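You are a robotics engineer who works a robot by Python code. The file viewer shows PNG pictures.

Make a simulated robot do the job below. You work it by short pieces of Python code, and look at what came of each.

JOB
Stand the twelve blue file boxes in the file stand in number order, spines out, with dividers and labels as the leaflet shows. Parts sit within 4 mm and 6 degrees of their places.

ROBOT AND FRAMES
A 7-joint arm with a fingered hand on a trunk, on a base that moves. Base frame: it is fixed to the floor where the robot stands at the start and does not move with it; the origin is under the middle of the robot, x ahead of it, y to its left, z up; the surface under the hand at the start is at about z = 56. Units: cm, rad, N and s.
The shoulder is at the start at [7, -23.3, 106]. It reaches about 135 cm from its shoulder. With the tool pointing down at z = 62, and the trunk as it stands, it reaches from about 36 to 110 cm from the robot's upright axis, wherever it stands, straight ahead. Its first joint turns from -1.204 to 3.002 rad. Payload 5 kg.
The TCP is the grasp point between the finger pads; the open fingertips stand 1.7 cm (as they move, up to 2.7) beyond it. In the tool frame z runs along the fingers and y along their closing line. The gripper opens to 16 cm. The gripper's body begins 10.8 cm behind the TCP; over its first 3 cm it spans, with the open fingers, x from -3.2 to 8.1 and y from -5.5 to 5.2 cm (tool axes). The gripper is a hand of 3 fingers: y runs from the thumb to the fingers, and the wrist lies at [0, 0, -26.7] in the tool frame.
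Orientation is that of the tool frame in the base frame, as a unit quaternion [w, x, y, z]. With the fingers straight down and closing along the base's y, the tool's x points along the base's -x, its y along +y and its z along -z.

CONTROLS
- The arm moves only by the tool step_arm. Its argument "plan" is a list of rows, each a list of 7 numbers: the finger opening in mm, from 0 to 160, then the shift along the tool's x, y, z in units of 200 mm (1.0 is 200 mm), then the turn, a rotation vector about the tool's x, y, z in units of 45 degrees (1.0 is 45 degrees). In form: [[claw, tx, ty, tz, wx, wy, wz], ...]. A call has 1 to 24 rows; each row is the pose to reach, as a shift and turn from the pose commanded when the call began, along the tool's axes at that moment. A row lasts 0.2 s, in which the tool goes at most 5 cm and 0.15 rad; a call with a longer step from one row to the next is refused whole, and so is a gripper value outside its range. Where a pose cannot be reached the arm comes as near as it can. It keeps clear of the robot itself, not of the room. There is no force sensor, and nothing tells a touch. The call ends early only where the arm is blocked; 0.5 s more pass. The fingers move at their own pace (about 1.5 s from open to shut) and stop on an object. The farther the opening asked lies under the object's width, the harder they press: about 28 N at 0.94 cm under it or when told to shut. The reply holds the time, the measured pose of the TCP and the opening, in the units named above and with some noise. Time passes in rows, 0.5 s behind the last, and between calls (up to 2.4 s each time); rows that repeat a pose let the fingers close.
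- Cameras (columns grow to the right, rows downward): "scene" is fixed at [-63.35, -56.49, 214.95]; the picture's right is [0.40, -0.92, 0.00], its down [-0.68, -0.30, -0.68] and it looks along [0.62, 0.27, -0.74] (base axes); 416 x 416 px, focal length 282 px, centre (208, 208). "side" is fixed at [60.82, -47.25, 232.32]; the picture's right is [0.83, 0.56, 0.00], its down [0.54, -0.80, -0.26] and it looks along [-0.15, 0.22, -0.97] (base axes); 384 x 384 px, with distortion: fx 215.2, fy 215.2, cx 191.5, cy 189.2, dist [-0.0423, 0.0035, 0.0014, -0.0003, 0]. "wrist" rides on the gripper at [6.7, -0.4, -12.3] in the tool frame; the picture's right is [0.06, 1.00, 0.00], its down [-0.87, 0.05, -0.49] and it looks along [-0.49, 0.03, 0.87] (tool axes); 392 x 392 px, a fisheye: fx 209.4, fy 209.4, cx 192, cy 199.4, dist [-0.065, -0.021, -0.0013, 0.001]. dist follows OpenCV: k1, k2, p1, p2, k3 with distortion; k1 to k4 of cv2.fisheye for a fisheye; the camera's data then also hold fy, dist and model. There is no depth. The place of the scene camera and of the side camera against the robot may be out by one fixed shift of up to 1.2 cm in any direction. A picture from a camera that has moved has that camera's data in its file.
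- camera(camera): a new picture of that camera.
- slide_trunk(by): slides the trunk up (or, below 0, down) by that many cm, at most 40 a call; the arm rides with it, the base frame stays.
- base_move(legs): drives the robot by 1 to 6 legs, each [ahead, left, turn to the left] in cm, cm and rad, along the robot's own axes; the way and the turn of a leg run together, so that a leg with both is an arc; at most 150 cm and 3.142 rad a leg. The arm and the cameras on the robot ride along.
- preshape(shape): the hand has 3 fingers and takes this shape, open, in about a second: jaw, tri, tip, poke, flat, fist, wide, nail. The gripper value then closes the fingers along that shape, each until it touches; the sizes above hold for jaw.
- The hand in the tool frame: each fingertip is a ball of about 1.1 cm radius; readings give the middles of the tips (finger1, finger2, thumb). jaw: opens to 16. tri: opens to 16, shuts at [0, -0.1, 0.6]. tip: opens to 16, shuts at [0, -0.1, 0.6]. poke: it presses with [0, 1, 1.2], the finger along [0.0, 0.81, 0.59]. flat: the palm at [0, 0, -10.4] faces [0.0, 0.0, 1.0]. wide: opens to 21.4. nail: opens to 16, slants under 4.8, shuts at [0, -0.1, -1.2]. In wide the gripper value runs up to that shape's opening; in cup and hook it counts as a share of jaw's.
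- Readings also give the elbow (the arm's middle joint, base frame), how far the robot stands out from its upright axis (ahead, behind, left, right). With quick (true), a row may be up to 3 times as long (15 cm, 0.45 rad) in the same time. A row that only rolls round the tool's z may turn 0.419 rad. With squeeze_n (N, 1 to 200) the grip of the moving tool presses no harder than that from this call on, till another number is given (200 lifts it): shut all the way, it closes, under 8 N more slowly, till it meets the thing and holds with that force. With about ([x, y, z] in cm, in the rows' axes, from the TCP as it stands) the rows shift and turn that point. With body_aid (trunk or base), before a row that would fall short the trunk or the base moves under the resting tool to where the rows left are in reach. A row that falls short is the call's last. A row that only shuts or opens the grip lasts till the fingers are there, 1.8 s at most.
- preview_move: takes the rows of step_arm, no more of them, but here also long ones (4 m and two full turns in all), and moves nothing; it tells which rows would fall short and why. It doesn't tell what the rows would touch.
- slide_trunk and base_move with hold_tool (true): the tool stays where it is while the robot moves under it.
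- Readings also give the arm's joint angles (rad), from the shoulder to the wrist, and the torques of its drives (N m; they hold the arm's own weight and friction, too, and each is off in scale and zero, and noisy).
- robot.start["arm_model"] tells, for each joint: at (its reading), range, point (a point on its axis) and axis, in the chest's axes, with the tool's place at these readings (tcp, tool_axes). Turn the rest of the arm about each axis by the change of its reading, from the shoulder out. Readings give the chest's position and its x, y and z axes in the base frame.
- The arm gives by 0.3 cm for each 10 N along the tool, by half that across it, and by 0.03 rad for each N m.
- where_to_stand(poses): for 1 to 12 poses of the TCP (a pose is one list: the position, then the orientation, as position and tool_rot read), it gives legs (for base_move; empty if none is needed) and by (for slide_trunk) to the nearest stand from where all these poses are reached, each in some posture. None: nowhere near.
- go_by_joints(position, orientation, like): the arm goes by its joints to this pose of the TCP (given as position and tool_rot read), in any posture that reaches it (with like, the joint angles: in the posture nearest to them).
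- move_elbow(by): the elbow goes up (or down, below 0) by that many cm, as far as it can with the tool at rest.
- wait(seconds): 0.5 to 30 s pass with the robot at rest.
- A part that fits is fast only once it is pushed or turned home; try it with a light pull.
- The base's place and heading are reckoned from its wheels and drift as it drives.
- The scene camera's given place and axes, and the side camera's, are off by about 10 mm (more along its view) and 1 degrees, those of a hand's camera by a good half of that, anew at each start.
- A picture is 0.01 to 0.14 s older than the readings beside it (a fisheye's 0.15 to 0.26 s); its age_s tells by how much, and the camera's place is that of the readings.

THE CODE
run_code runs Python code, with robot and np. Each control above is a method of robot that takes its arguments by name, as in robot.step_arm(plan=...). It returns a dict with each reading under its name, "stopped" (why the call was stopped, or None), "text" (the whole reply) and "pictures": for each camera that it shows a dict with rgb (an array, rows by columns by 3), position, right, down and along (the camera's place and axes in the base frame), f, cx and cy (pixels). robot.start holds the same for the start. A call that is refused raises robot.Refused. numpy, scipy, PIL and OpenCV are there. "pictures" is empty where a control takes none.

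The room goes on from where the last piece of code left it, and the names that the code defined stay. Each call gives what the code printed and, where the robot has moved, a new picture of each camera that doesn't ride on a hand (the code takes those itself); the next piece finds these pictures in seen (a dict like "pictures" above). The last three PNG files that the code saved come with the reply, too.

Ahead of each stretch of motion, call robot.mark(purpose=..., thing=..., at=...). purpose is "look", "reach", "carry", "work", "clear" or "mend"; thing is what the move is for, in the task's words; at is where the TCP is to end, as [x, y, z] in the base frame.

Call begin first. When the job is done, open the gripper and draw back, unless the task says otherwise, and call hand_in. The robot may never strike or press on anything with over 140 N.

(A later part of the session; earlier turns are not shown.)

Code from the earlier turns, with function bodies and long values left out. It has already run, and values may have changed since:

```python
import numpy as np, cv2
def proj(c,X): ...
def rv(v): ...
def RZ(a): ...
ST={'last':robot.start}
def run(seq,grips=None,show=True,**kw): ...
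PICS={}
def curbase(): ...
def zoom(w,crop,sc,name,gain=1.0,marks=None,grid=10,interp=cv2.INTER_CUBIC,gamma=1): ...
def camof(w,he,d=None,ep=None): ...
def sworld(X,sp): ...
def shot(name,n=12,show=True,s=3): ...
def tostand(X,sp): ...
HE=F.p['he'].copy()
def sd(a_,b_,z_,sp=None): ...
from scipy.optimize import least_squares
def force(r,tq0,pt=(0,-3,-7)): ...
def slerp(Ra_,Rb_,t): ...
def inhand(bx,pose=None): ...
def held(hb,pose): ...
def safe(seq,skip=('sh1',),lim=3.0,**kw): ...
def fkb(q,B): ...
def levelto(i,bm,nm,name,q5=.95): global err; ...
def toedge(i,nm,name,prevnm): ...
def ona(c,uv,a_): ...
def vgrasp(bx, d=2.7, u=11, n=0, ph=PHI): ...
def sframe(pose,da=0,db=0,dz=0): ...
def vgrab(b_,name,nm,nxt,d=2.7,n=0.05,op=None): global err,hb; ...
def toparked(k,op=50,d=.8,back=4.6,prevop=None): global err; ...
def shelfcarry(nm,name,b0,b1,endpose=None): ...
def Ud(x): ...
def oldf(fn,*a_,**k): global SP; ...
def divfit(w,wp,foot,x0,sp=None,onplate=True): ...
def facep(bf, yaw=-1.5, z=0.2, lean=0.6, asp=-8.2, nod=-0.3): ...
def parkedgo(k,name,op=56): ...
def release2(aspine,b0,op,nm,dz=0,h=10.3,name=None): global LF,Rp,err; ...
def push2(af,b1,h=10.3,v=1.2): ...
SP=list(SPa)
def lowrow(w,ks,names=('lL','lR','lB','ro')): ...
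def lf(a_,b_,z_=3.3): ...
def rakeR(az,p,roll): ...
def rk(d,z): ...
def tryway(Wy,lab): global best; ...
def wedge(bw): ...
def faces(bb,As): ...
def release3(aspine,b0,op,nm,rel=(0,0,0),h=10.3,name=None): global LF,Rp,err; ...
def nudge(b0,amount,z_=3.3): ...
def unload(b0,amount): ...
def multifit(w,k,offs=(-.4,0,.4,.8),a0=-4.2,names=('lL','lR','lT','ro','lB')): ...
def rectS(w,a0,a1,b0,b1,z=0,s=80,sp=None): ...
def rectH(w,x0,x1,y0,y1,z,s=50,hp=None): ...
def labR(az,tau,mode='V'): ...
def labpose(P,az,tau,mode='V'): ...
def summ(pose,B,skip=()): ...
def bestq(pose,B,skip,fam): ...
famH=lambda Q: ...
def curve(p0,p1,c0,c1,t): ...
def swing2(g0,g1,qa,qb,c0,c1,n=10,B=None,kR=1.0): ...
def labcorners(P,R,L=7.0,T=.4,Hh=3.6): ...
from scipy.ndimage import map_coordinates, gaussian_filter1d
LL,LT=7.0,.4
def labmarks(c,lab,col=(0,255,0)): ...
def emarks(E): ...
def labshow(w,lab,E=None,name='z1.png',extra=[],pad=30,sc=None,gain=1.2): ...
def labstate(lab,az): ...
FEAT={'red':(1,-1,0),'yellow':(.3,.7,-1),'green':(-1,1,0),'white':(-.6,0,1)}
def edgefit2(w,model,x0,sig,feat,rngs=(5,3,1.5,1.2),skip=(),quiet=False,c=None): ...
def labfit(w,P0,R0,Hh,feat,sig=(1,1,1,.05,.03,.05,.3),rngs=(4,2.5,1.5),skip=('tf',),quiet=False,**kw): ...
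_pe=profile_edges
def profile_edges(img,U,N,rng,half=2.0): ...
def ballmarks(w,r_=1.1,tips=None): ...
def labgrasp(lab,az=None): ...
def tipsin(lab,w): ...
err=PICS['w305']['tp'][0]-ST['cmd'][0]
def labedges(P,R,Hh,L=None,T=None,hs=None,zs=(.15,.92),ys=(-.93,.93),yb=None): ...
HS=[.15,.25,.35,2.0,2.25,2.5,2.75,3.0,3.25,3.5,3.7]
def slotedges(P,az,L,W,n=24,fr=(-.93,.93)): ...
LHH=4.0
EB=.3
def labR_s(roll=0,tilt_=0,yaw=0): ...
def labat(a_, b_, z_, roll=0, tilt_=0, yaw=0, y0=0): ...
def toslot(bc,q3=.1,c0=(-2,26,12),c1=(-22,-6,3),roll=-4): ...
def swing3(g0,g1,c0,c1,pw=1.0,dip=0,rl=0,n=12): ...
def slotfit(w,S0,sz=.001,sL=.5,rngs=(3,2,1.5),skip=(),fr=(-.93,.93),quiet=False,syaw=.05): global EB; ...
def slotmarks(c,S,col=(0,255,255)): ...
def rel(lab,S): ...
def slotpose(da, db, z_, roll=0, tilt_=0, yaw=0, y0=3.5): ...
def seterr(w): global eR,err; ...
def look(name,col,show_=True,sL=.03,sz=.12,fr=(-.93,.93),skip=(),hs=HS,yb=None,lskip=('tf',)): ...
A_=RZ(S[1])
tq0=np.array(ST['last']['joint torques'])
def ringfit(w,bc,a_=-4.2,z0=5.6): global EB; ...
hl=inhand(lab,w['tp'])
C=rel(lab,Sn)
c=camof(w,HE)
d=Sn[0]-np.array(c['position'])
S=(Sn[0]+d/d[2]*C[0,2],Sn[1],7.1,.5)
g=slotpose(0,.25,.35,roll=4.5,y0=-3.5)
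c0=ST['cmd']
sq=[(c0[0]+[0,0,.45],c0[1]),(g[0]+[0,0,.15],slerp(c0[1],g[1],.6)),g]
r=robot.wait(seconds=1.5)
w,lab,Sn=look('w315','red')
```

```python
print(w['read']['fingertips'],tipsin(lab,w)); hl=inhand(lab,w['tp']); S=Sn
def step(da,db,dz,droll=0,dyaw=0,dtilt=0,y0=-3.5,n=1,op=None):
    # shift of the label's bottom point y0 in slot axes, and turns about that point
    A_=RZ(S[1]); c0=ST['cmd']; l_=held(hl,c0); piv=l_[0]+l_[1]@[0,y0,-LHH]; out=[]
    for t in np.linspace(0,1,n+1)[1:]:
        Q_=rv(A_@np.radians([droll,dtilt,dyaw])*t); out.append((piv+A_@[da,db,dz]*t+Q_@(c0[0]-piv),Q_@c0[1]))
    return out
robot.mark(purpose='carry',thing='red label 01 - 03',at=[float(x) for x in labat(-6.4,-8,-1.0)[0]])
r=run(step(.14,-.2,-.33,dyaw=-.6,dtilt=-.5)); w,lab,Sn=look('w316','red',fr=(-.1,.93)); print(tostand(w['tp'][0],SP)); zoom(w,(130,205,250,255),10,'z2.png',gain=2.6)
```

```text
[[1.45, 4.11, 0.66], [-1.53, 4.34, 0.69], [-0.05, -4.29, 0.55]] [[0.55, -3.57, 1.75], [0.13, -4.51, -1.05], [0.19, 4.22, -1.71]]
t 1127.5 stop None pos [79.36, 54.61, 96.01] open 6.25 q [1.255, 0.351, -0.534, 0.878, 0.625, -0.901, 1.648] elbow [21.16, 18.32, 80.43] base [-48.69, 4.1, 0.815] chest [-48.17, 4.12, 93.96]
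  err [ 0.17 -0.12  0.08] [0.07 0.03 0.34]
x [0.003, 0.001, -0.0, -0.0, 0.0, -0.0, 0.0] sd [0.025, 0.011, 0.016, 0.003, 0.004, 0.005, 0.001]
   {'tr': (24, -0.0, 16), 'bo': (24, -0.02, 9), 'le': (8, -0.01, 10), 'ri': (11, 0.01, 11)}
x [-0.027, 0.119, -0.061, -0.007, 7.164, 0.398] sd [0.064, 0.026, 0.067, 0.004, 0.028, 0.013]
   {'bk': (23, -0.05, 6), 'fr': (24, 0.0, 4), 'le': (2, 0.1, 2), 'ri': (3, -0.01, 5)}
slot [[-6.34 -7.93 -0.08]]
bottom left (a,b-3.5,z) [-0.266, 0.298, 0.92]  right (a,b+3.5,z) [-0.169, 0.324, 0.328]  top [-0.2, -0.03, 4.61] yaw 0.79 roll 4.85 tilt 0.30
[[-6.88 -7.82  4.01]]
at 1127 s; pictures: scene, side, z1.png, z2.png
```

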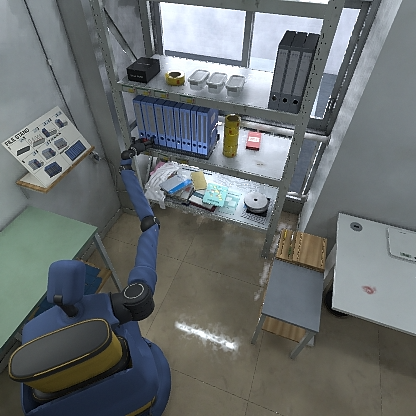

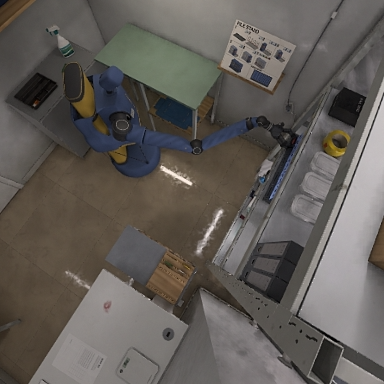

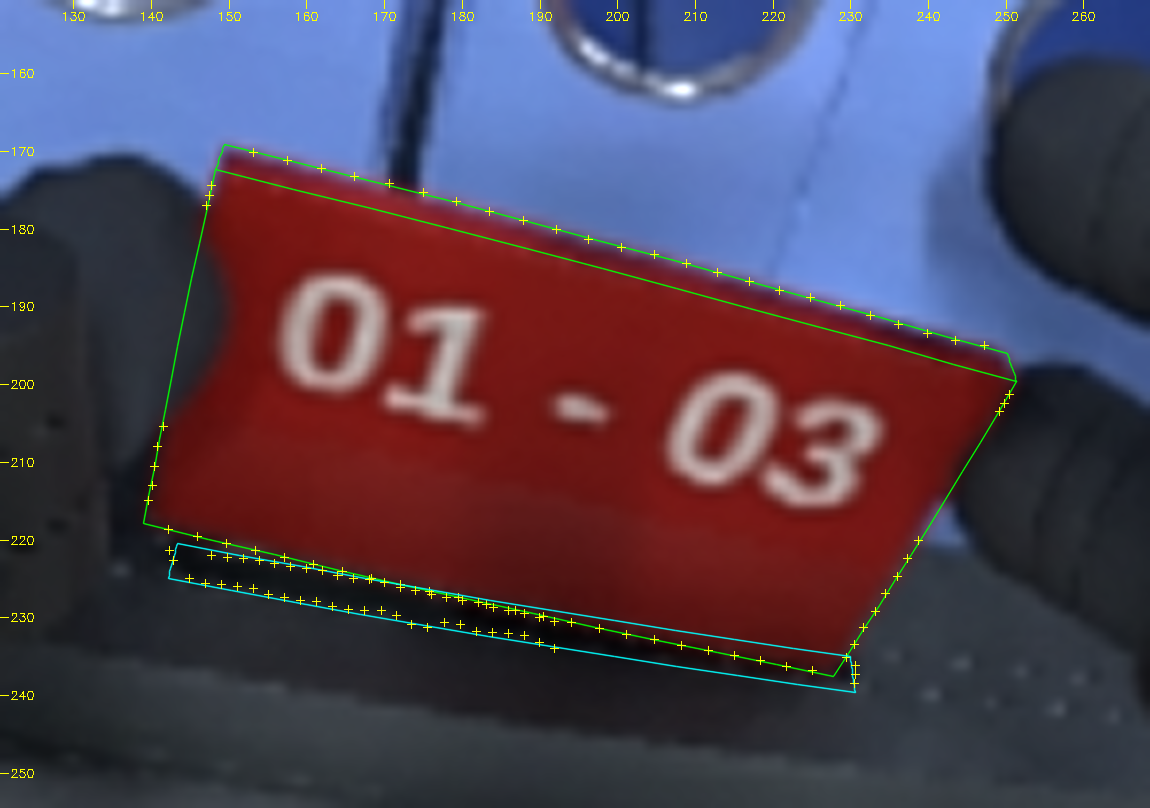

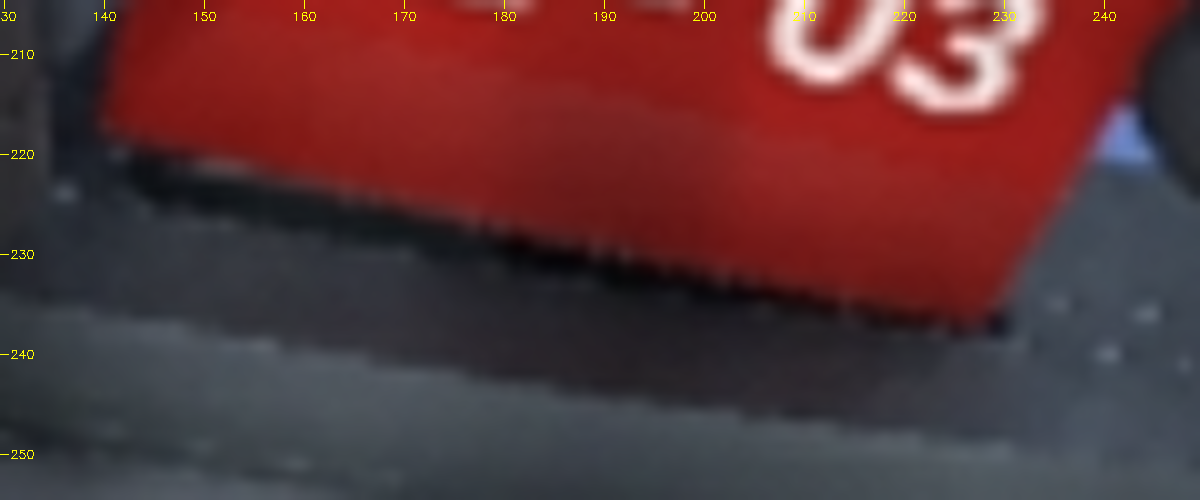

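```python
S=(S[0],SP[3]-.004,7.1,.5); tq0=np.array(ST['last']['joint torques'])
sq=step(0.02,0,-.12)+step(.11,0,-.22)+step(.19,0,-.33)+step(.2,0,-.5); r=run(sq); print(force(r,tq0,(0,0,0))[0],r['fingertips'])
w=shot('w317',show=False); l0=held(hl,w['tp'])
lab,E=labfit(w,l0[0],l0[1],LHH,'red',sig=(.1,.1,.1,.03,.03,.02,.001),hs=HS[:-3],yb=(.3,.93),rngs=(3,2,1.5)); rel(lab,S); print(tostand(w['tp'][0],SP))
labshow(w,lab,E,extra=slotmarks(camof(w,HE),S),pad=18,gain=2); zoom(w,(130,205,250,255),10,'z2.png',gain=2.6)
```

```text
t 1128.6 stop None pos [79.65, 54.64, 95.4] open 6.22 q [1.251, 0.349, -0.531, 0.869, 0.621, -0.89, 1.651] elbow [21.22, 18.54, 80.36] base [-48.69, 4.1, 0.815] chest [-48.17, 4.12, 93.96]
  err [ 0.26 -0.11 -0.03] [-0.02  0.02  0.27]
[2.  0.8 0.4] [[1.45, 4.11, 0.66], [-1.49, 4.3, 0.79], [-0.05, -4.29, 0.55]]
x [0.1, 0.046, 0.167, -0.047, 0.082, -0.004, 0.0] sd [0.033, 0.011, 0.02, 0.004, 0.007, 0.007, 0.001]
   {'tr': (24, -0.07, 16), 'bo': (24, 0.0, 10), 'le': (6, -0.04, 10), 'ri': (8, -0.04, 12)}
bottom left (a,b-3.5,z) [-0.157, 0.207, 0.292]  right (a,b+3.5,z) [-0.175, 0.212, 0.038]  top [0.18, 0.06, 4.15] yaw -0.15 roll 2.08 tilt 4.94
[[-6.58 -7.88  3.44]]
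at 1129 s; pictures: scene, side, z1.png, z2.png
```

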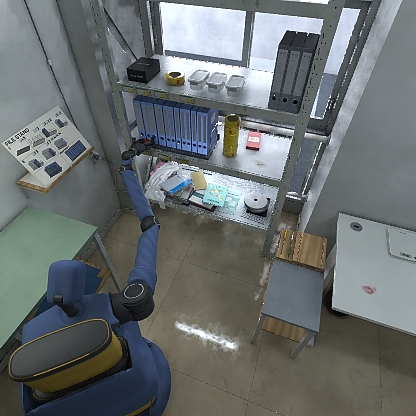

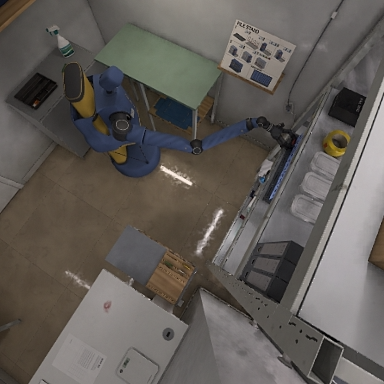

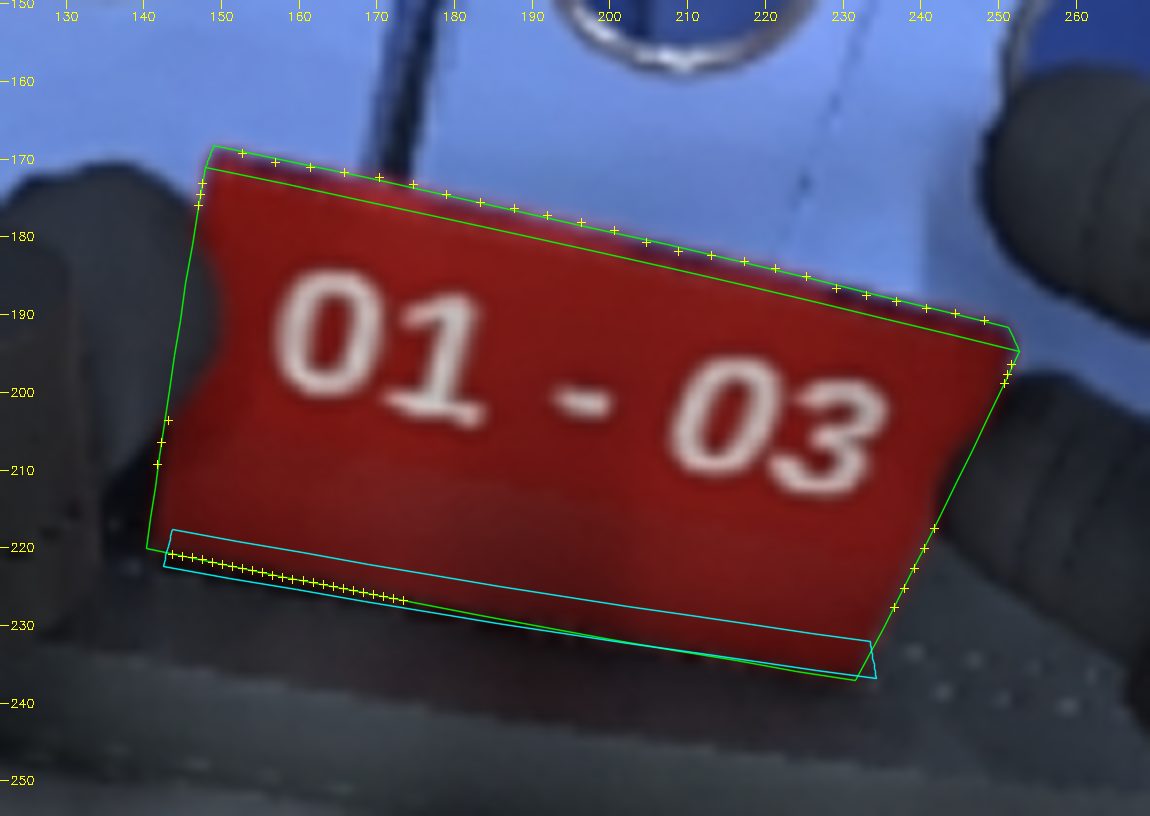

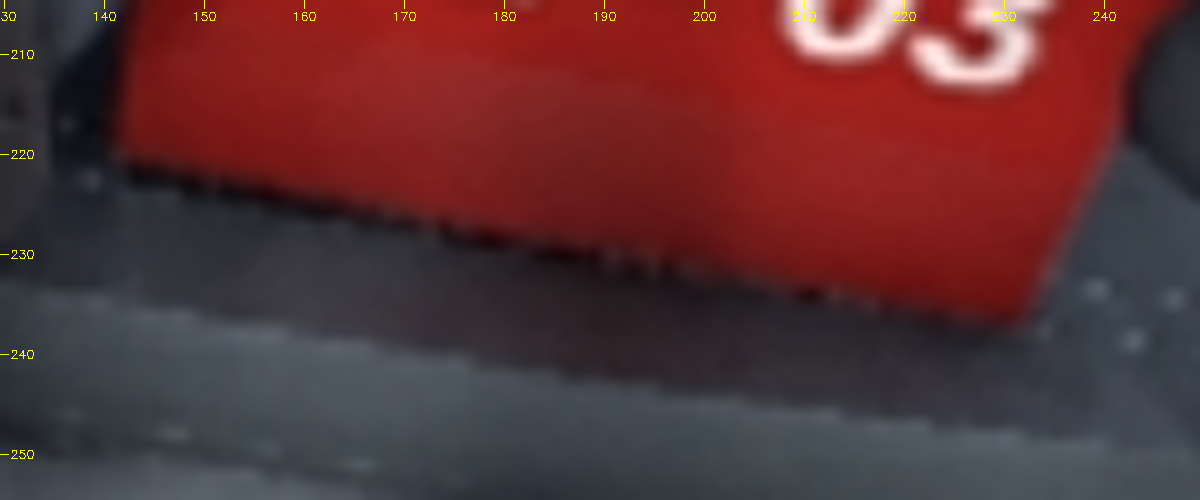

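```python
hl=inhand(lab,w['tp'])
def gapprof(w,lab,ys=(3,2,1,0,-1,-2,-3),show_=True):
    # colour profiles across the label's lower front edge; s>0 lies outside the label (toward the viewer)
    c=camof(w,HE); rgb=np.asarray(w['rgb'],np.float32); s=np.arange(-4,9.01,.5); out=[]
    for y in ys:
        U=proj(c,np.c_[np.full(9,-LT/2),np.linspace(y-.4,y+.4,9),np.full(9,-LHH)]@lab[1].T+lab[0]); t=U[-1]-U[0]; t/=np.linalg.norm(t); n=np.array([t[1],-t[0]]); n*=np.sign(n[1])
        X=U[:,None]+s[None,:,None]*n; I=np.stack([map_coordinates(rgb[...,k],[X[...,1],X[...,0]],order=1) for k in range(3)],-1).mean(0); out.append(I)
        if show_: print('%4.1f'%y,' '.join('%3d'%v for v in I@[.3,.59,.11]))
    if show_: print('   s',' '.join('%3d'%v if v==int(v) else '   ' for v in s))
    return s,np.array(out)
print('w317'); _=gapprof(PICS['w317'],lab)
for nm in ('w316','w315'):
    w_=PICS[nm]; l0=held(hl,w_['tp']); l_,_=labfit(w_,l0[0],l0[1],LHH,'red',sig=(.3,.3,.3,.1,.1,.03,.001),hs=HS,quiet=True,rngs=(5,3,2,1.5)); print(nm); _=gapprof(w_,l_)
r=run(step(.1,0,.28)); w=shot('w318',show=False); l0=held(hl,w['tp'])
lab,E=labfit(w,l0[0],l0[1],LHH,'red',sig=(.1,.1,.1,.03,.03,.02,.001),hs=HS,rngs=(3,2,1.5)); rel(lab,S); print(tostand(w['tp'][0],SP)); _=gapprof(w,lab)
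zoom(w,(130,205,250,255),10,'z2.png',gain=2.6)
```

```text
w317
 3.0  19  19  18  18  18  17  16  14  12   9   8   8  10  13  16  17  18  18  18  18  18  18  19  19  19  19  19
 2.0  21  21  20  20  19  19  17  15  12   9   9  10  12  15  17  18  19  19  20  20  21  21  21  21  22  22  22
 1.0  22  22  21  21  21  20  19  17  14  12  11  12  14  15  16  17  17  18  18  18  19  19  19  19  19  19  19
 0.0  18  18  17  17  16  16  15  14  12   9   8   8   9  10  11  11  12  13  13  14  14  14  14  14  15  15  16
-1.0  18  18  17  16  16  15  15  14  13  12  11  11  10  11  11  12  13  13  14  14  14  15  15  15  16  16  16
-2.0  20  19  19  18  18  17  17  16  15  14  14  14  14  14  15  15  16  16  16  17  17  18  18  18  19  19  19
-3.0  18  18  18  17  17  16  15  15  14  14  13  13  13  14  15  16  17  18  18  19  19  20  20  20  21  21  21
   s  -4      -3      -2      -1       0       1       2       3       4       5       6       7       8       9
w316
 3.0  20  20  19  19  19  19  18  17  16  16  14  13  11  10   9   9   9  10  12  15  17  18  19  19  19  19  19
 2.0  22  21  21  21  21  21  22  21  20  18  15  12  11  10  10  10  11  13  16  18  20  20  20  20  21  21  21
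 1.0  22  22  22  22  22  22  22  21  18  15  12  10   9   9  10  11  12  15  16  17  18  18  18  18  18  18  19
 0.0  19  19  18  18  18  18  17  16  13  10   6   4   4   5   7   9  11  12  12  12  13  13  13  14  14  14  14
-1.0  18  17  17  17  17  17  16  14  11   8   6   5   5   6   7   8   9  10  11  11  12  12  12  12  13  13  13
-2.0  20  20  20  19  19  18  17  15  12   9   8   9  11  12  13  13  13  13  14  14  15  15  15  16  16  16  16
-3.0  19  19  18  18  18  17  16  14  12  12  13  15  16  17  17  18  18  19  19  19  20  20  21  21  21  21  21
   s  -4      -3      -2      -1       0       1       2       3       4       5       6       7       8       9
w315
 3.0  21  21  21  21  21  21  21  20  19  17  16  16  15  15  14  13  12  12  12  13  14  16  19  21  22  22  22
 2.0  24  24  23  23  23  23  23  23  23  22  21  19  17  15  13  11  10  10  11  12  15  18  21  22  23  23  23
 1.0  25  25  25  25  25  25  25  24  22  19  15  13  11   9   9   9   9  10  11  14  17  19  20  20  20  20  20
 0.0  22  21  21  21  21  21  21  19  16  12   8   6   5   4   4   5   6   8  11  14  16  17  17  17  17  17  17
-1.0  19  19  19  19  19  19  18  16  13  10   7   4   3   3   4   4   6   8  10  11  12  13  13  14  14  14  14
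-2.0  22  22  22  21  21  21  20  18  14  11   9   8   7   8  10  12  15  16  17  17  17  18  18  18  18  18  18
-3.0  22  21  21  21  21  21  20  18  15  12  10   9  10  13  17  20  21  22  22  22  23  23  24  24  25  25  25
   s  -4      -3      -2      -1       0       1       2       3       4       5       6       7       8       9
t 1129.1 stop None pos [79.76, 54.57, 95.75] open 6.22 q [1.257, 0.349, -0.529, 0.864, 0.618, -0.888, 1.651] elbow [21.19, 18.56, 80.45] base [-48.69, 4.1, 0.815] chest [-48.17, 4.13, 93.96]
  err [ 0.27 -0.19  0.04] [0.14 0.03 0.26]
x [-0.017, 0.002, -0.017, -0.003, -0.038, -0.003, -0.0] sd [0.026, 0.011, 0.013, 0.003, 0.004, 0.005, 0.001]
   {'tr': (24, -0.02, 16), 'bo': (24, -0.01, 9), 'le': (9, -0.05, 10), 'ri': (11, -0.03, 11)}
bottom left (a,b-3.5,z) [0.168, 0.225, 0.622]  right (a,b+3.5,z) [0.126, 0.23, 0.376]  top [0.34, 0.09, 4.49] yaw -0.34 roll 2.02 tilt 2.72
[[-6.4  -7.87  3.8 ]]
 3.0  18  17  17  17  17  17  16  15  14  13  12  11  10  10  10  10  11  12  14  17  18  18  18  18  18  18  18
 2.0  19  19  19  19  18  18  18  18  18  16  14  12  11  11  11  11  12  15  18  20  22  22  22  22  22  22  22
 1.0  20  20  19  19  19  18  18  17  16  14  12  11  10  10  10  11  12  14  16  17  17  17  17  18  18  18  18
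 0.0  16  16  16  16  15  15  15  13  11   8   6   4   4   4   4   6   9  12  14  14  14  15  15  15  15  15  15
-1.0  17  17  16  16  16  15  15  14  12   9   7   6   5   5   7   9  11  12  13  13  13  13  14  14  14  14  14
-2.0  19  18  18  18  17  17  16  14  12  10   8   7   7   9  11  13  15  16  16  16  16  17  17  17  18  18  18
-3.0  18  17  17  17  16  16  15  15  13  11  10  10  11  13  16  19  19  20  20  21  21  22  22  22  22  22  22
   s  -4      -3      -2      -1       0       1       2       3       4       5       6       7       8       9
at 1129 s; pictures: scene, side, z2.png
```

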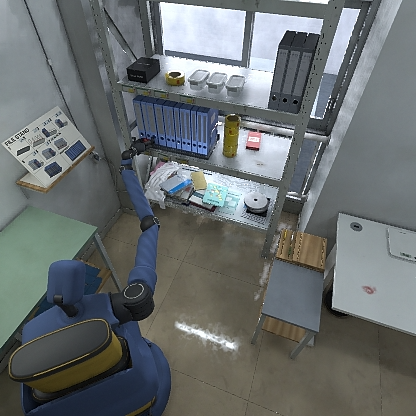

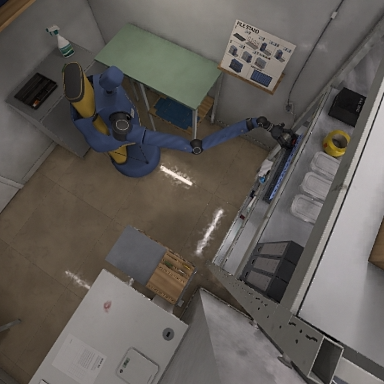

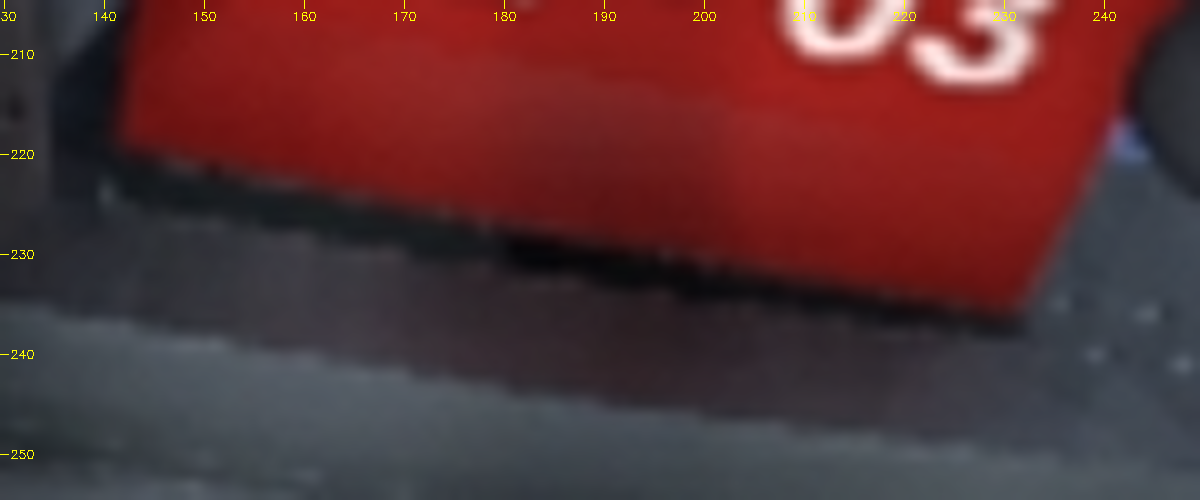

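```python
def lineprof(w,P,az,a0,a1,ys,feat=(.3,.59,.11),step_=.01,hw=.4):
    # brightness across the plate (in plate coordinates) at several places along the slot
    c=camof(w,HE); img=np.asarray(w['rgb'],np.float32)@np.array(feat,np.float32); A=np.arange(a0,a1,step_); out=[]
    for y in ys:
        aa,bb=np.meshgrid(A,np.linspace(y-hw,y+hw,13),indexing='ij'); U=proj(c,np.c_[aa.ravel(),bb.ravel(),0*aa.ravel()]@RZ(az).T+P)
        out.append(map_coordinates(img,[U[:,1],U[:,0]],order=3).reshape(aa.shape).mean(1))
    return A,np.array(out)
def edgeat(A,I,lo,hi,sg):
    g=sg*gaussian_filter1d(I,4,order=1); m=(A>=lo)&(A<=hi); k=np.argmax(np.where(m,g,-1e9)); wt=np.clip(g-.35*g[k],0,None)*(np.abs(A-A[k])<.2); return (wt*A).sum()/wt.sum()
ys=np.array([3,2,1,0,-1,-2,-3.]); P=sd(-6.35,-8,0,SP); az=SP[3]-.004
for nm in ('w311','w312','w313','w315','w316','w317','w318'):
    w_=PICS[nm]; A,I=lineprof(w_,P,az,-2.4,1.2,ys); _,Ic=lineprof(w_,P,az,-2.4,1.2,ys,feat=(1,-1,0))
    pe=np.array([edgeat(A,i,-1.9,-1.0,-1) for i in I]); sf=np.array([edgeat(A,i,p+.9,p+1.45,-1) for i,p in zip(I,pe)]); le=np.array([edgeat(A,i,-.7,1.0,1) for i in Ic])
    print(nm,'plate',pe.round(2),'slotfront-plate',(sf-pe).round(2),'label-plate',(le-pe).round(2))
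```

```text
w311 plate [-1.4  -1.39 -1.39 -1.35 -1.34 -1.17 -1.13] slotfront-plate [1.16 1.14 1.16 1.12 1.1  0.93 0.89] label-plate [2.07 2.11 2.18 2.22 2.28 2.16 2.16]
w312 plate [-1.35 -1.35 -1.38 -1.37 -1.37 -1.35 -1.35] slotfront-plate [1.15 1.17 1.18 1.18 1.17 1.16 1.15] label-plate [1.79 1.83 1.92 1.99 2.05 2.11 2.17]
w313 plate [-1.55 -1.56 -1.58 -1.56 -1.56 -1.56 -1.55] slotfront-plate [1.13 1.15 1.13 1.12 1.14 1.13 1.12] label-plate [1.55 1.58 1.63 1.63 1.65 1.69 1.7 ]
w315 plate [-1.34 -1.35 -1.35 -1.36 -1.35 -1.34 -1.35] slotfront-plate [1.15 1.17 1.15 1.18 1.13 1.16 1.16] label-plate [1.91 1.85 1.78 1.72 1.63 1.55 1.51]
w316 plate [-1.36 -1.35 -1.38 -1.38 -1.37 -1.36 -1.35] slotfront-plate [1.14 1.11 1.14 1.14 1.11 1.06 1.09] label-plate [1.73 1.64 1.58 1.5  1.41 1.33 1.28]
w317 plate [-1.4  -1.39 -1.41 -1.41 -1.41 -1.39 -1.39] slotfront-plate [1.1  1.07 1.06 0.92 0.84 0.81 0.79] label-plate [1.37 1.32 1.29 1.28 1.25 1.17 1.14]
w318 plate [-1.11 -1.13 -1.13 -1.14 -1.12 -1.11 -1.11] slotfront-plate [1.15 1.16 1.15 1.18 1.15 1.14 1.15] label-plate [1.71 1.69 1.65 1.62 1.56 1.52 1.48]
at 1129 s; pictures: none, as the robot has not moved
```

```python
hl=inhand(lab,w['tp'])
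def gapu(w,lab,bc,ys=np.array([3,2,1,0,-1,-2,-3.]),feat=(1,-1,0),show_=True):
    P=sd(-6.35,bc,0,SP); az=SP[3]-.004; A,I=lineprof(w,P,az,-2.4,1.4,ys); _,Ic=lineprof(w,P,az,-2.4,1.4,ys,feat=feat)
    pe=np.array([edgeat(A,i,-1.9,-.85,-1) for i in I]); pe=np.polyval(np.polyfit(ys,pe,1),ys); le=np.array([edgeat(A,i,p+.8,p+2.3,1) for i,p in zip(Ic,pe)])
    u=le-pe-1.16-.035; print('plate',pe.mean().round(2),'u',u.round(2),'ends L,R',np.polyval(np.polyfit(ys,u,1),[3.5,-3.5]).round(3)); return u
def look2(name,col,bc,hs=HS,yb=None,show_=True):
    w=shot(name,show=False); l0=held(hl,w['tp'])
    lab,E=labfit(w,l0[0],l0[1],LHH,col,sig=(.15,.15,.2,.05,.05,.02,.001),hs=hs,yb=yb,rngs=(5,3,2,1.5)); rel(lab,S); print('tips',tipsin(lab,w)); gapu(w,lab,bc,feat=FEAT[col] if isinstance(col,str) else col['bo'])
    if show_: labshow(w,lab,E,pad=25,gain=2); zoom(w,(130,200,250,250),10,'z2.png',gain=2.6)
    return w,lab
r=run(step(-.07,.12,0,droll=1.5)+step(-.08,.12,-.2,droll=2)+step(-.08,.12,-.45,droll=2.5)); w,lab=look2('w319','red',-8,hs=HS[:-3],yb=(.3,.93))
```

```text
t 1130.1 stop None pos [79.53, 54.42, 95.45] open 6.22 q [1.244, 0.344, -0.506, 0.876, 0.621, -0.878, 1.67] elbow [21.0, 18.79, 80.15] base [-48.69, 4.1, 0.815] chest [-48.18, 4.13, 93.96]
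  err [ 0.12 -0.3   0.04] [-0.07 -0.12  0.24]
x [0.002, 0.003, -0.002, 0.001, 0.002, -0.0, 0.0] sd [0.034, 0.012, 0.019, 0.004, 0.006, 0.007, 0.001]
   {'tr': (24, -0.04, 16), 'bo': (24, -0.0, 10), 'le': (6, -0.05, 9), 'ri': (8, -0.01, 11)}
bottom left (a,b-3.5,z) [-0.093, 0.156, 0.469]  right (a,b+3.5,z) [-0.132, 0.176, -0.058]  top [0.08, -0.14, 4.19] yaw -0.32 roll 4.31 tilt 2.70
tips [[0.42, -3.7, 1.44], [0.24, -4.45, -1.4], [0.16, 4.26, -1.64]]
plate -1.34 u [ 0.3   0.24  0.16  0.09  0.02 -0.05 -0.06] ends L,R [ 0.33 -0.12]
at 1130 s; pictures: scene, side, z1.png, z2.png
```

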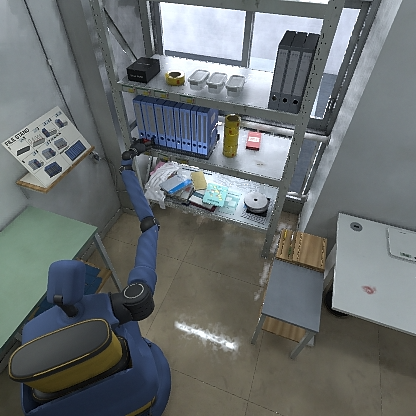

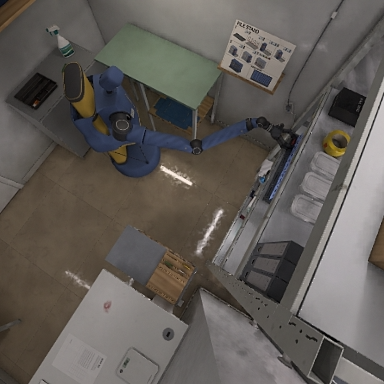

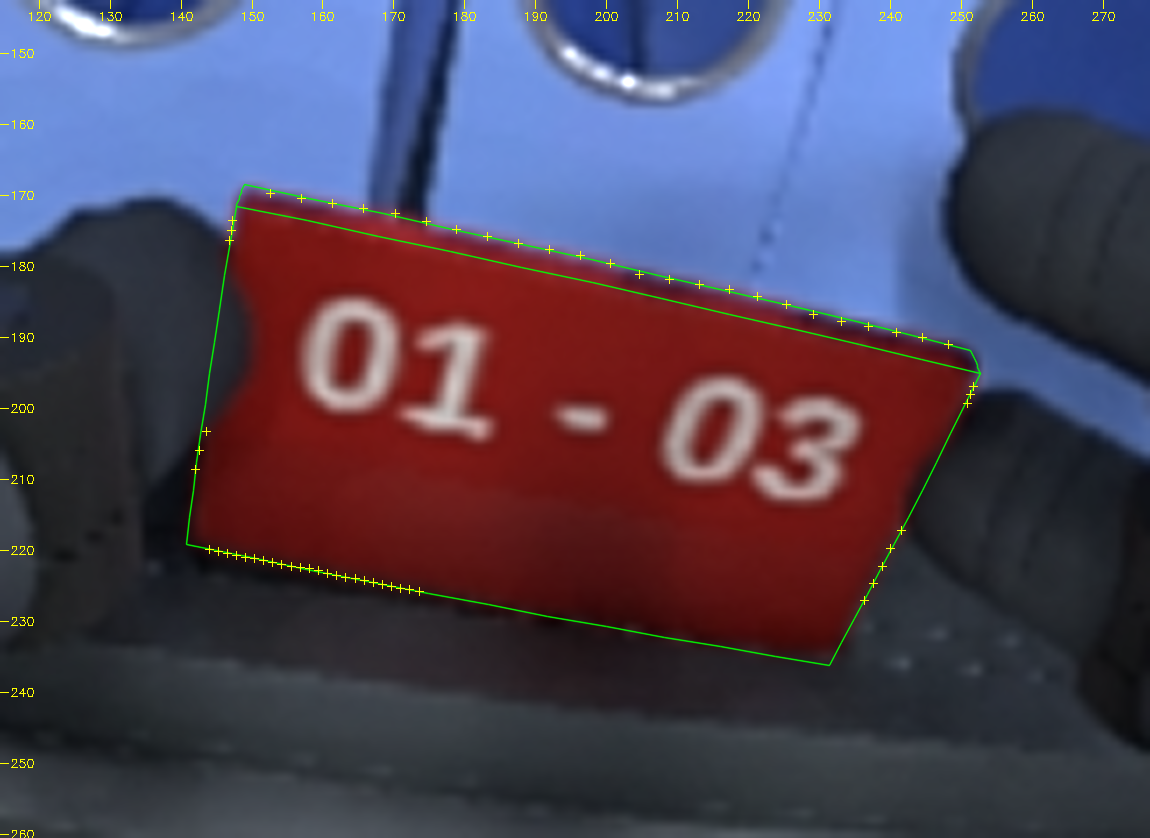

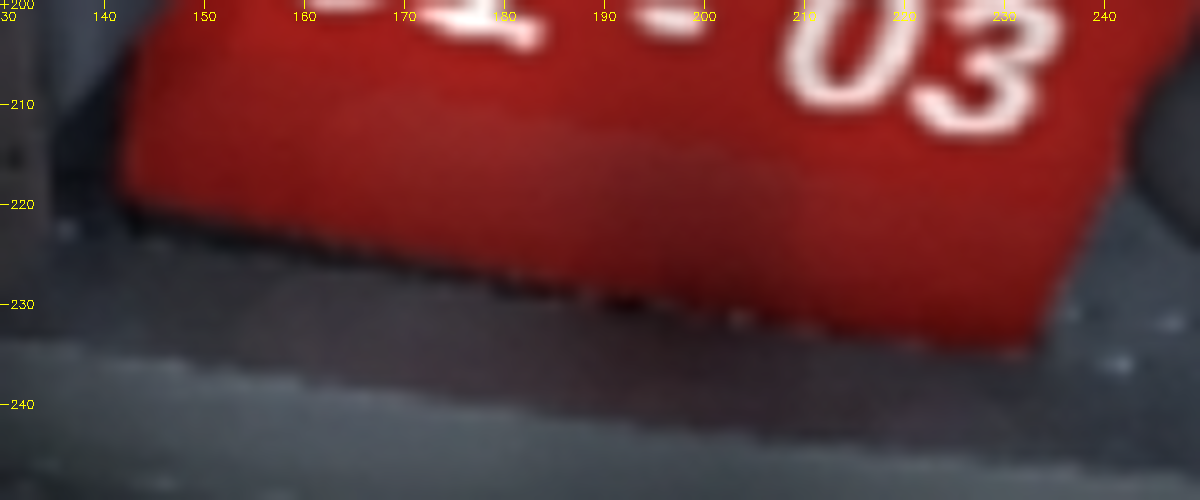

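```python
r=run(step(0,-.1,-.06)+step(0,-.2,-.14)); w,lab=look2('w320','red',-8,hs=HS[:-4],yb=(.45,.93))
```

```text
t 1130.9 stop None pos [79.49, 54.29, 95.24] open 6.22 q [1.237, 0.347, -0.504, 0.885, 0.623, -0.88, 1.667] elbow [20.99, 18.47, 79.68] base [-48.69, 4.1, 0.815] chest [-48.17, 4.12, 93.96]
  err [ 0.06 -0.23 -0.03] [-0.15 -0.13  0.17]
x [0.009, 0.001, -0.002, 0.003, 0.007, 0.001, 0.0] sd [0.037, 0.012, 0.02, 0.005, 0.007, 0.008, 0.001]
   {'tr': (24, -0.03, 16), 'bo': (24, -0.02, 9), 'le': (5, -0.06, 9), 'ri': (7, -0.02, 11)}
bottom left (a,b-3.5,z) [-0.172, 0.054, 0.225]  right (a,b+3.5,z) [-0.206, 0.074, -0.314]  top [0.02, -0.24, 3.94] yaw -0.28 roll 4.41 tilt 3.02
tips [[0.4, -3.69, 1.45], [0.23, -4.45, -1.39], [0.16, 4.26, -1.65]]
plate -1.51 u [ 0.17  0.1   0.02 -0.05 -0.08 -0.09 -0.07] ends L,R [ 0.15 -0.14]
at 1131 s; pictures: scene, side, z1.png, z2.png
```

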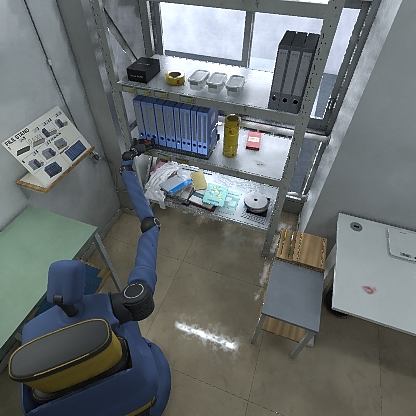

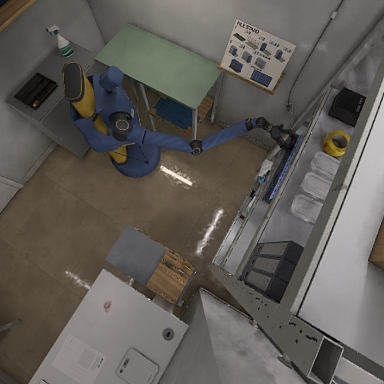

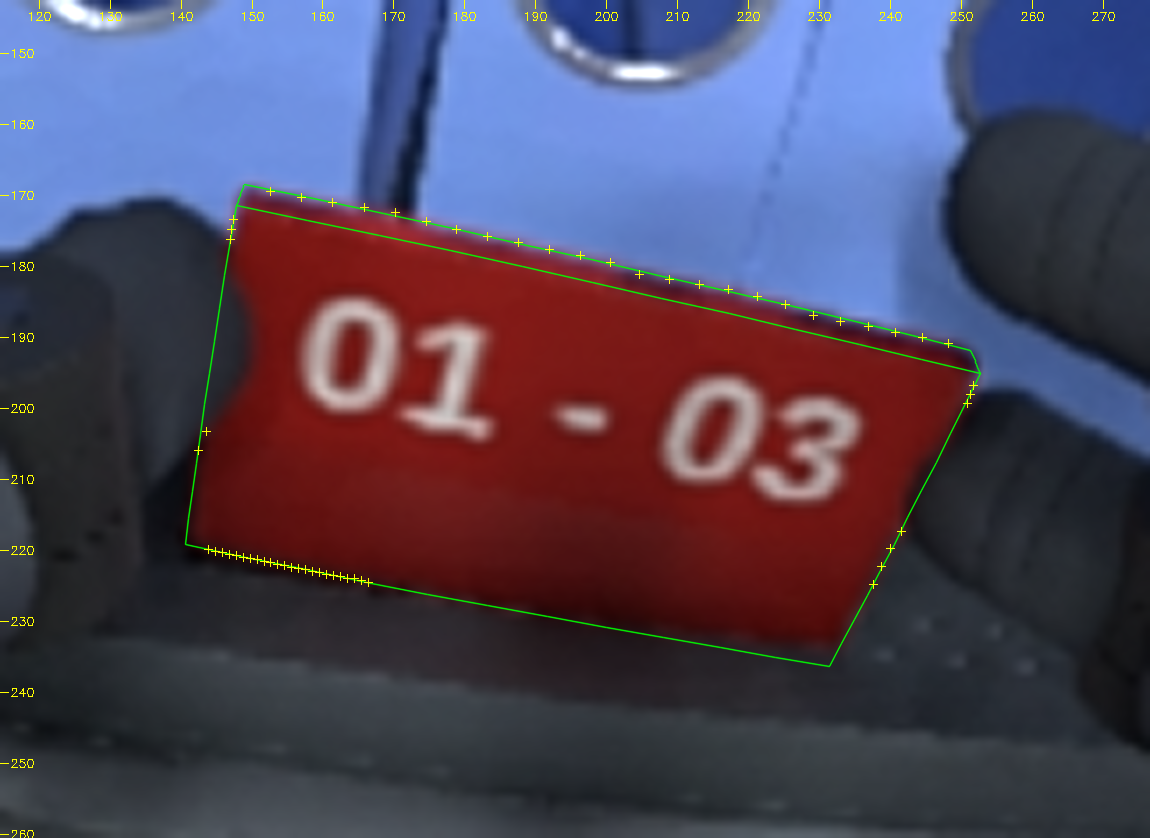

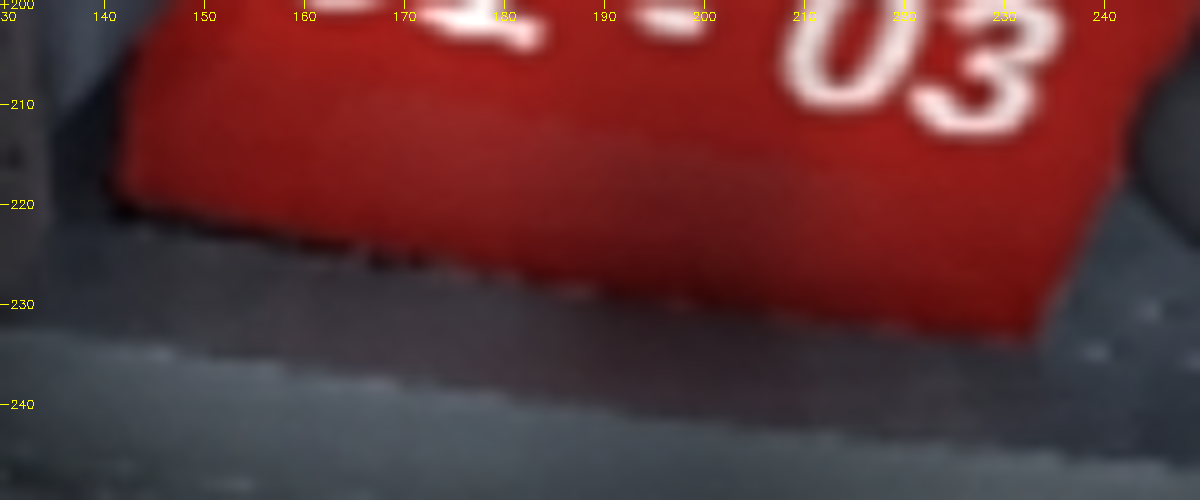

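```python
tq0=np.array(ST['last']['joint torques'])
r=run(step(0,-.03,-.04,droll=-2.2)+step(0,-.03,-.1,droll=-4.3,dtilt=-1)+step(0,-.02,-.3,droll=-4.3,dtilt=-1.8)+step(0,-.02,-.52,droll=-4.3,dtilt=-2.2)); print(force(r,tq0,(0,0,0))[0])
def look3(name,col,hs=(.15,.25,.35,2.4,2.55,2.7)):
    w=shot(name,show=False); l0=held(hl,w['tp'])
    lab,E=labfit(w,l0[0],l0[1],LHH,col,sig=(.05,.15,.3,.06,.01,.005,.001),hs=hs,skip=('tf','bo'),rngs=(5,3,2,1.5)); rel(lab,S); print('tips',tipsin(lab,w))
    labshow(w,lab,E,pad=25,gain=2); return w,lab
w,lab=look3('w321','red')
```

```text
t 1132.1 stop None pos [79.45, 54.57, 94.62] open 6.22 q [1.232, 0.361, -0.572, 0.876, 0.646, -0.864, 1.653] elbow [21.01, 17.82, 79.6] base [-48.69, 4.1, 0.815] chest [-48.17, 4.09, 94.31]
  err [ 0.18 -0.18  0.14] [-0.01  0.17 -0.13]
[2.1 0.6 0. ]
x [-0.0, -0.001, -0.003, -0.001, -0.002, -0.001, 0.0] sd [0.025, 0.01, 0.014, 0.003, 0.009, 0.005, 0.001]
   {'tr': (24, -0.04, 16), 'le': (5, -0.03, 10), 'ri': (6, -0.01, 10)}
bottom left (a,b-3.5,z) [-0.061, 0.005, -0.654]  right (a,b+3.5,z) [-0.142, 0.005, -0.662]  top [-0.06, -0.0, 3.34] yaw -0.66 roll 0.07 tilt 0.55
tips [[0.43, -3.69, 1.44], [0.24, -4.45, -1.41], [0.15, 4.26, -1.63]]
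at 1132 s; pictures: scene, side, z1.png
```

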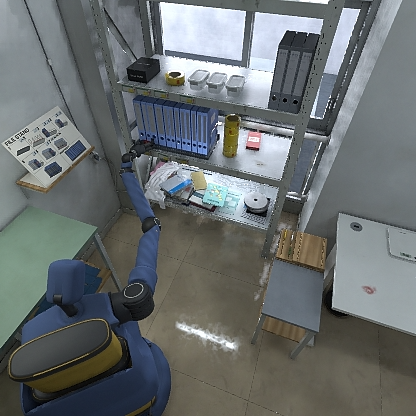

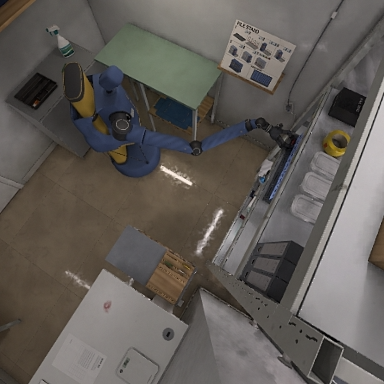

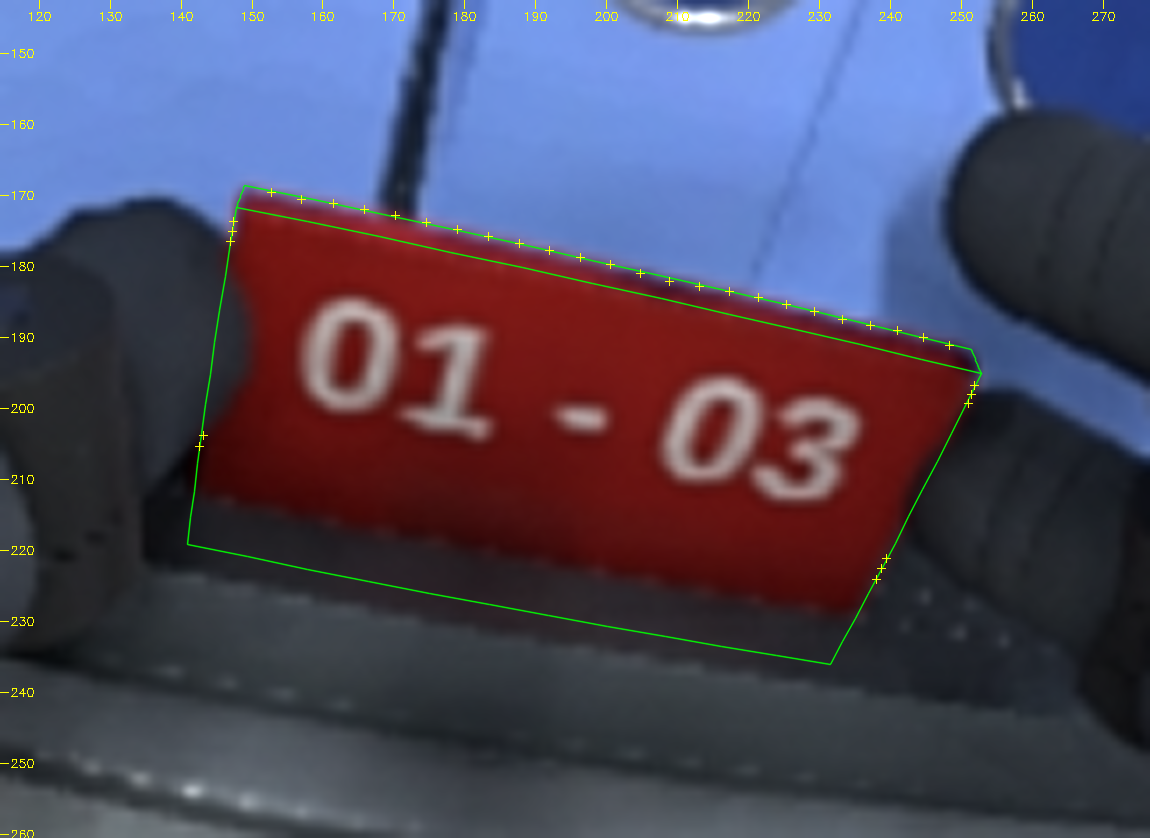

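```python
r=run(step(0,0,-.2)+step(0,0,-.4)); print(force(r,tq0,(0,0,0))[0]); w,lab=look3('w322','red',hs=(.15,.25,.35,2.4,2.5))
def exposed(w,lab,col):
    l_,E=labfit(w,lab[0],lab[1],3.0,col,sig=(.001,.001,.001,.001,.001,.001,1),hs=(.15,.25,.35),rngs=(5,3,2),skip=('tf',),quiet=True); print('exposed',round(l_[2],2)); return l_[2]
exposed(w,lab,'red')
```

```text
t 1133.0 stop None pos [79.32, 54.6, 94.11] open 6.22 q [1.229, 0.36, -0.572, 0.876, 0.649, -0.86, 1.653] elbow [21.02, 17.79, 79.37] base [-48.69, 4.1, 0.815] chest [-48.17, 4.09, 94.32]
  err [ 0.05 -0.15  0.03] [-0.01  0.17 -0.13]
[-0.9  0.7 -0.9]
x [0.019, -0.0, -0.011, -0.005, -0.002, -0.002, 0.0] sd [0.026, 0.011, 0.015, 0.003, 0.009, 0.005, 0.001]
   {'tr': (24, 0.0, 17), 'le': (5, -0.07, 13), 'ri': (5, 0.0, 11)}
bottom left (a,b-3.5,z) [-0.137, 0.103, -1.176]  right (a,b+3.5,z) [-0.227, 0.103, -1.16]  top [-0.14, 0.11, 2.83] yaw -0.74 roll -0.13 tilt 0.54
tips [[0.42, -3.7, 1.43], [0.22, -4.44, -1.42], [0.13, 4.27, -1.61]]
exposed 2.85
at 1133 s; pictures: scene, side, z1.png
```

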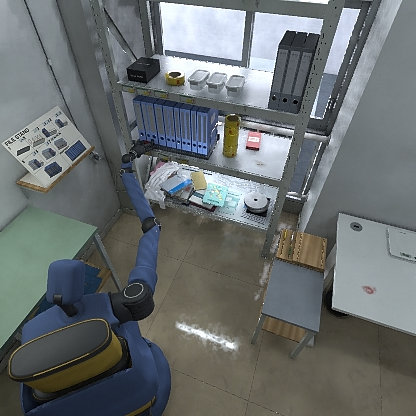

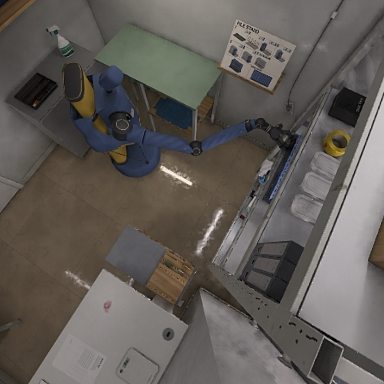

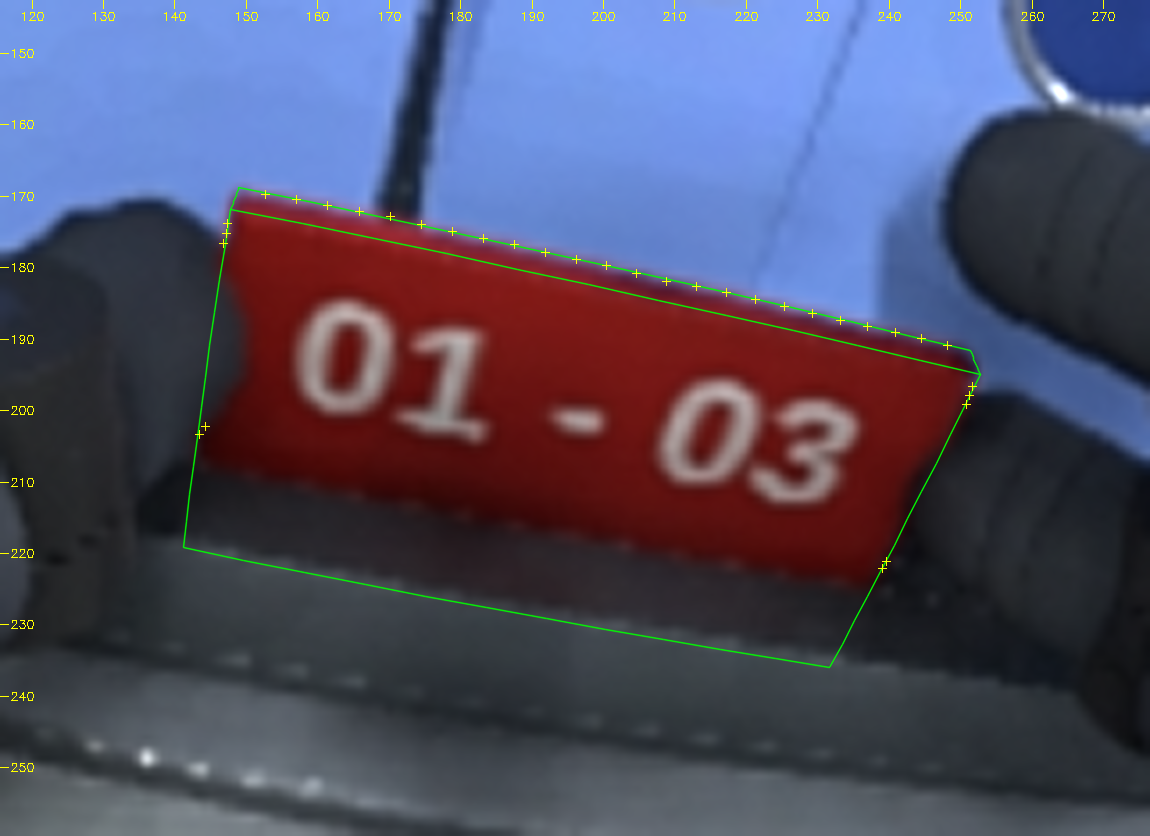

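```python
c0=ST['cmd']; A_=RZ(SP[3]); 
sq=[(c0[0]+[0,0,.05],c0[1]),(c0[0]+A_@[-.1,0,.15],c0[1]),(c0[0]+A_@[-1.5,0,.7],c0[1]),(c0[0]+A_@[-4,0,1.8],c0[1])]
robot.mark(purpose='clear',thing='red label 01 - 03',at=[float(x) for x in sq[-1][0]])
r=run([sq[0]],82,show=False); r=run(sq[1:],82)
w=shot('w323',show=False); c=camof(w,HE)
lr,E=labfit(w,sd(-6.4,-8,2.85,SP),RZ(SP[3]),2.85,'red',sig=(.5,.5,.3,.03,.05,.02,.3),rngs=(5,3,2,1.5)); labstate(lr,SP[3]); print(tostand(lr[0],SP))
mk_=[]
for k in (1,2,3,4): print(k,multifit(w,k,offs=(-.3,0,.3,.6),names=('lL','lR','lB','ro')))
zoom(w,(0,0,392,392),2.6,'z1.png',marks=labmarks(c,lr),gain=1.4,grid=20)
```

```text
t 1135.3 stop None pos [75.47, 54.28, 95.94] open 8.12 q [1.197, 0.382, -0.595, 1.016, 0.73, -0.955, 1.578] elbow [21.53, 16.46, 78.19] base [-48.69, 4.1, 0.815] chest [-48.17, 4.09, 94.31]
  err [ 0.17 -0.07  0.06] [-0.08  0.35  0.1 ]
x [0.073, 0.16, -0.099, 0.006, 0.026, 0.003, -0.018] sd [0.053, 0.015, 0.026, 0.007, 0.03, 0.012, 0.043]
   {'tr': (24, -0.01, 19), 'bo': (24, 0.0, 9), 'le': (10, 0.01, 13), 'ri': (10, -0.0, 14)}
top centre [79.86 54.7  94.75] yaw 0.17 roll(left end up) 0.34 tilt(top back) 1.50 h 2.83
[[-6.33 -7.84  2.75]]
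Traceback (most recent call last):
  File "code583", line 4, in multifit
    b_=edgefit(w,standbox(a0,NOM[k]+o,TH[k]),rngs=(4,2.5,2),names=names,sr=(.004,.01,.002),quiet=True); s_=tostand(b_[0]+b_[1]@[-10.4,12,0],SP)[0]; t_=tostand(b_[0]+b_[1]@[14,12,0],SP)[0]
  File "code299", line 28, in edgefit
    E=findedges(c,S,mkb(x),rng,F,names); fp={nm:X for nm,X,_ in featpts(bx0[2][2],F)}
  File "code299", line 15, in findedges
    for nm,X,Dv in featpts(bx[2][2],F):
                   ~~~~~~~^^^^^^^^^^^^
  File "code299", line 9, in featpts
    F=F or FEAT[T]; us=np.arange(F['u0']+.6,F['u1']-.5,1.0); ns=np.linspace(-F['hw']+.3,F['hw']-.3,8); th=np.linspace(0,2*np.pi,24,endpoint=False); ue=np.arange(1,31.5,1.5)
           ~~~~^^^
KeyError: np.float64(5.5)
at 1135 s; pictures: scene, side
```

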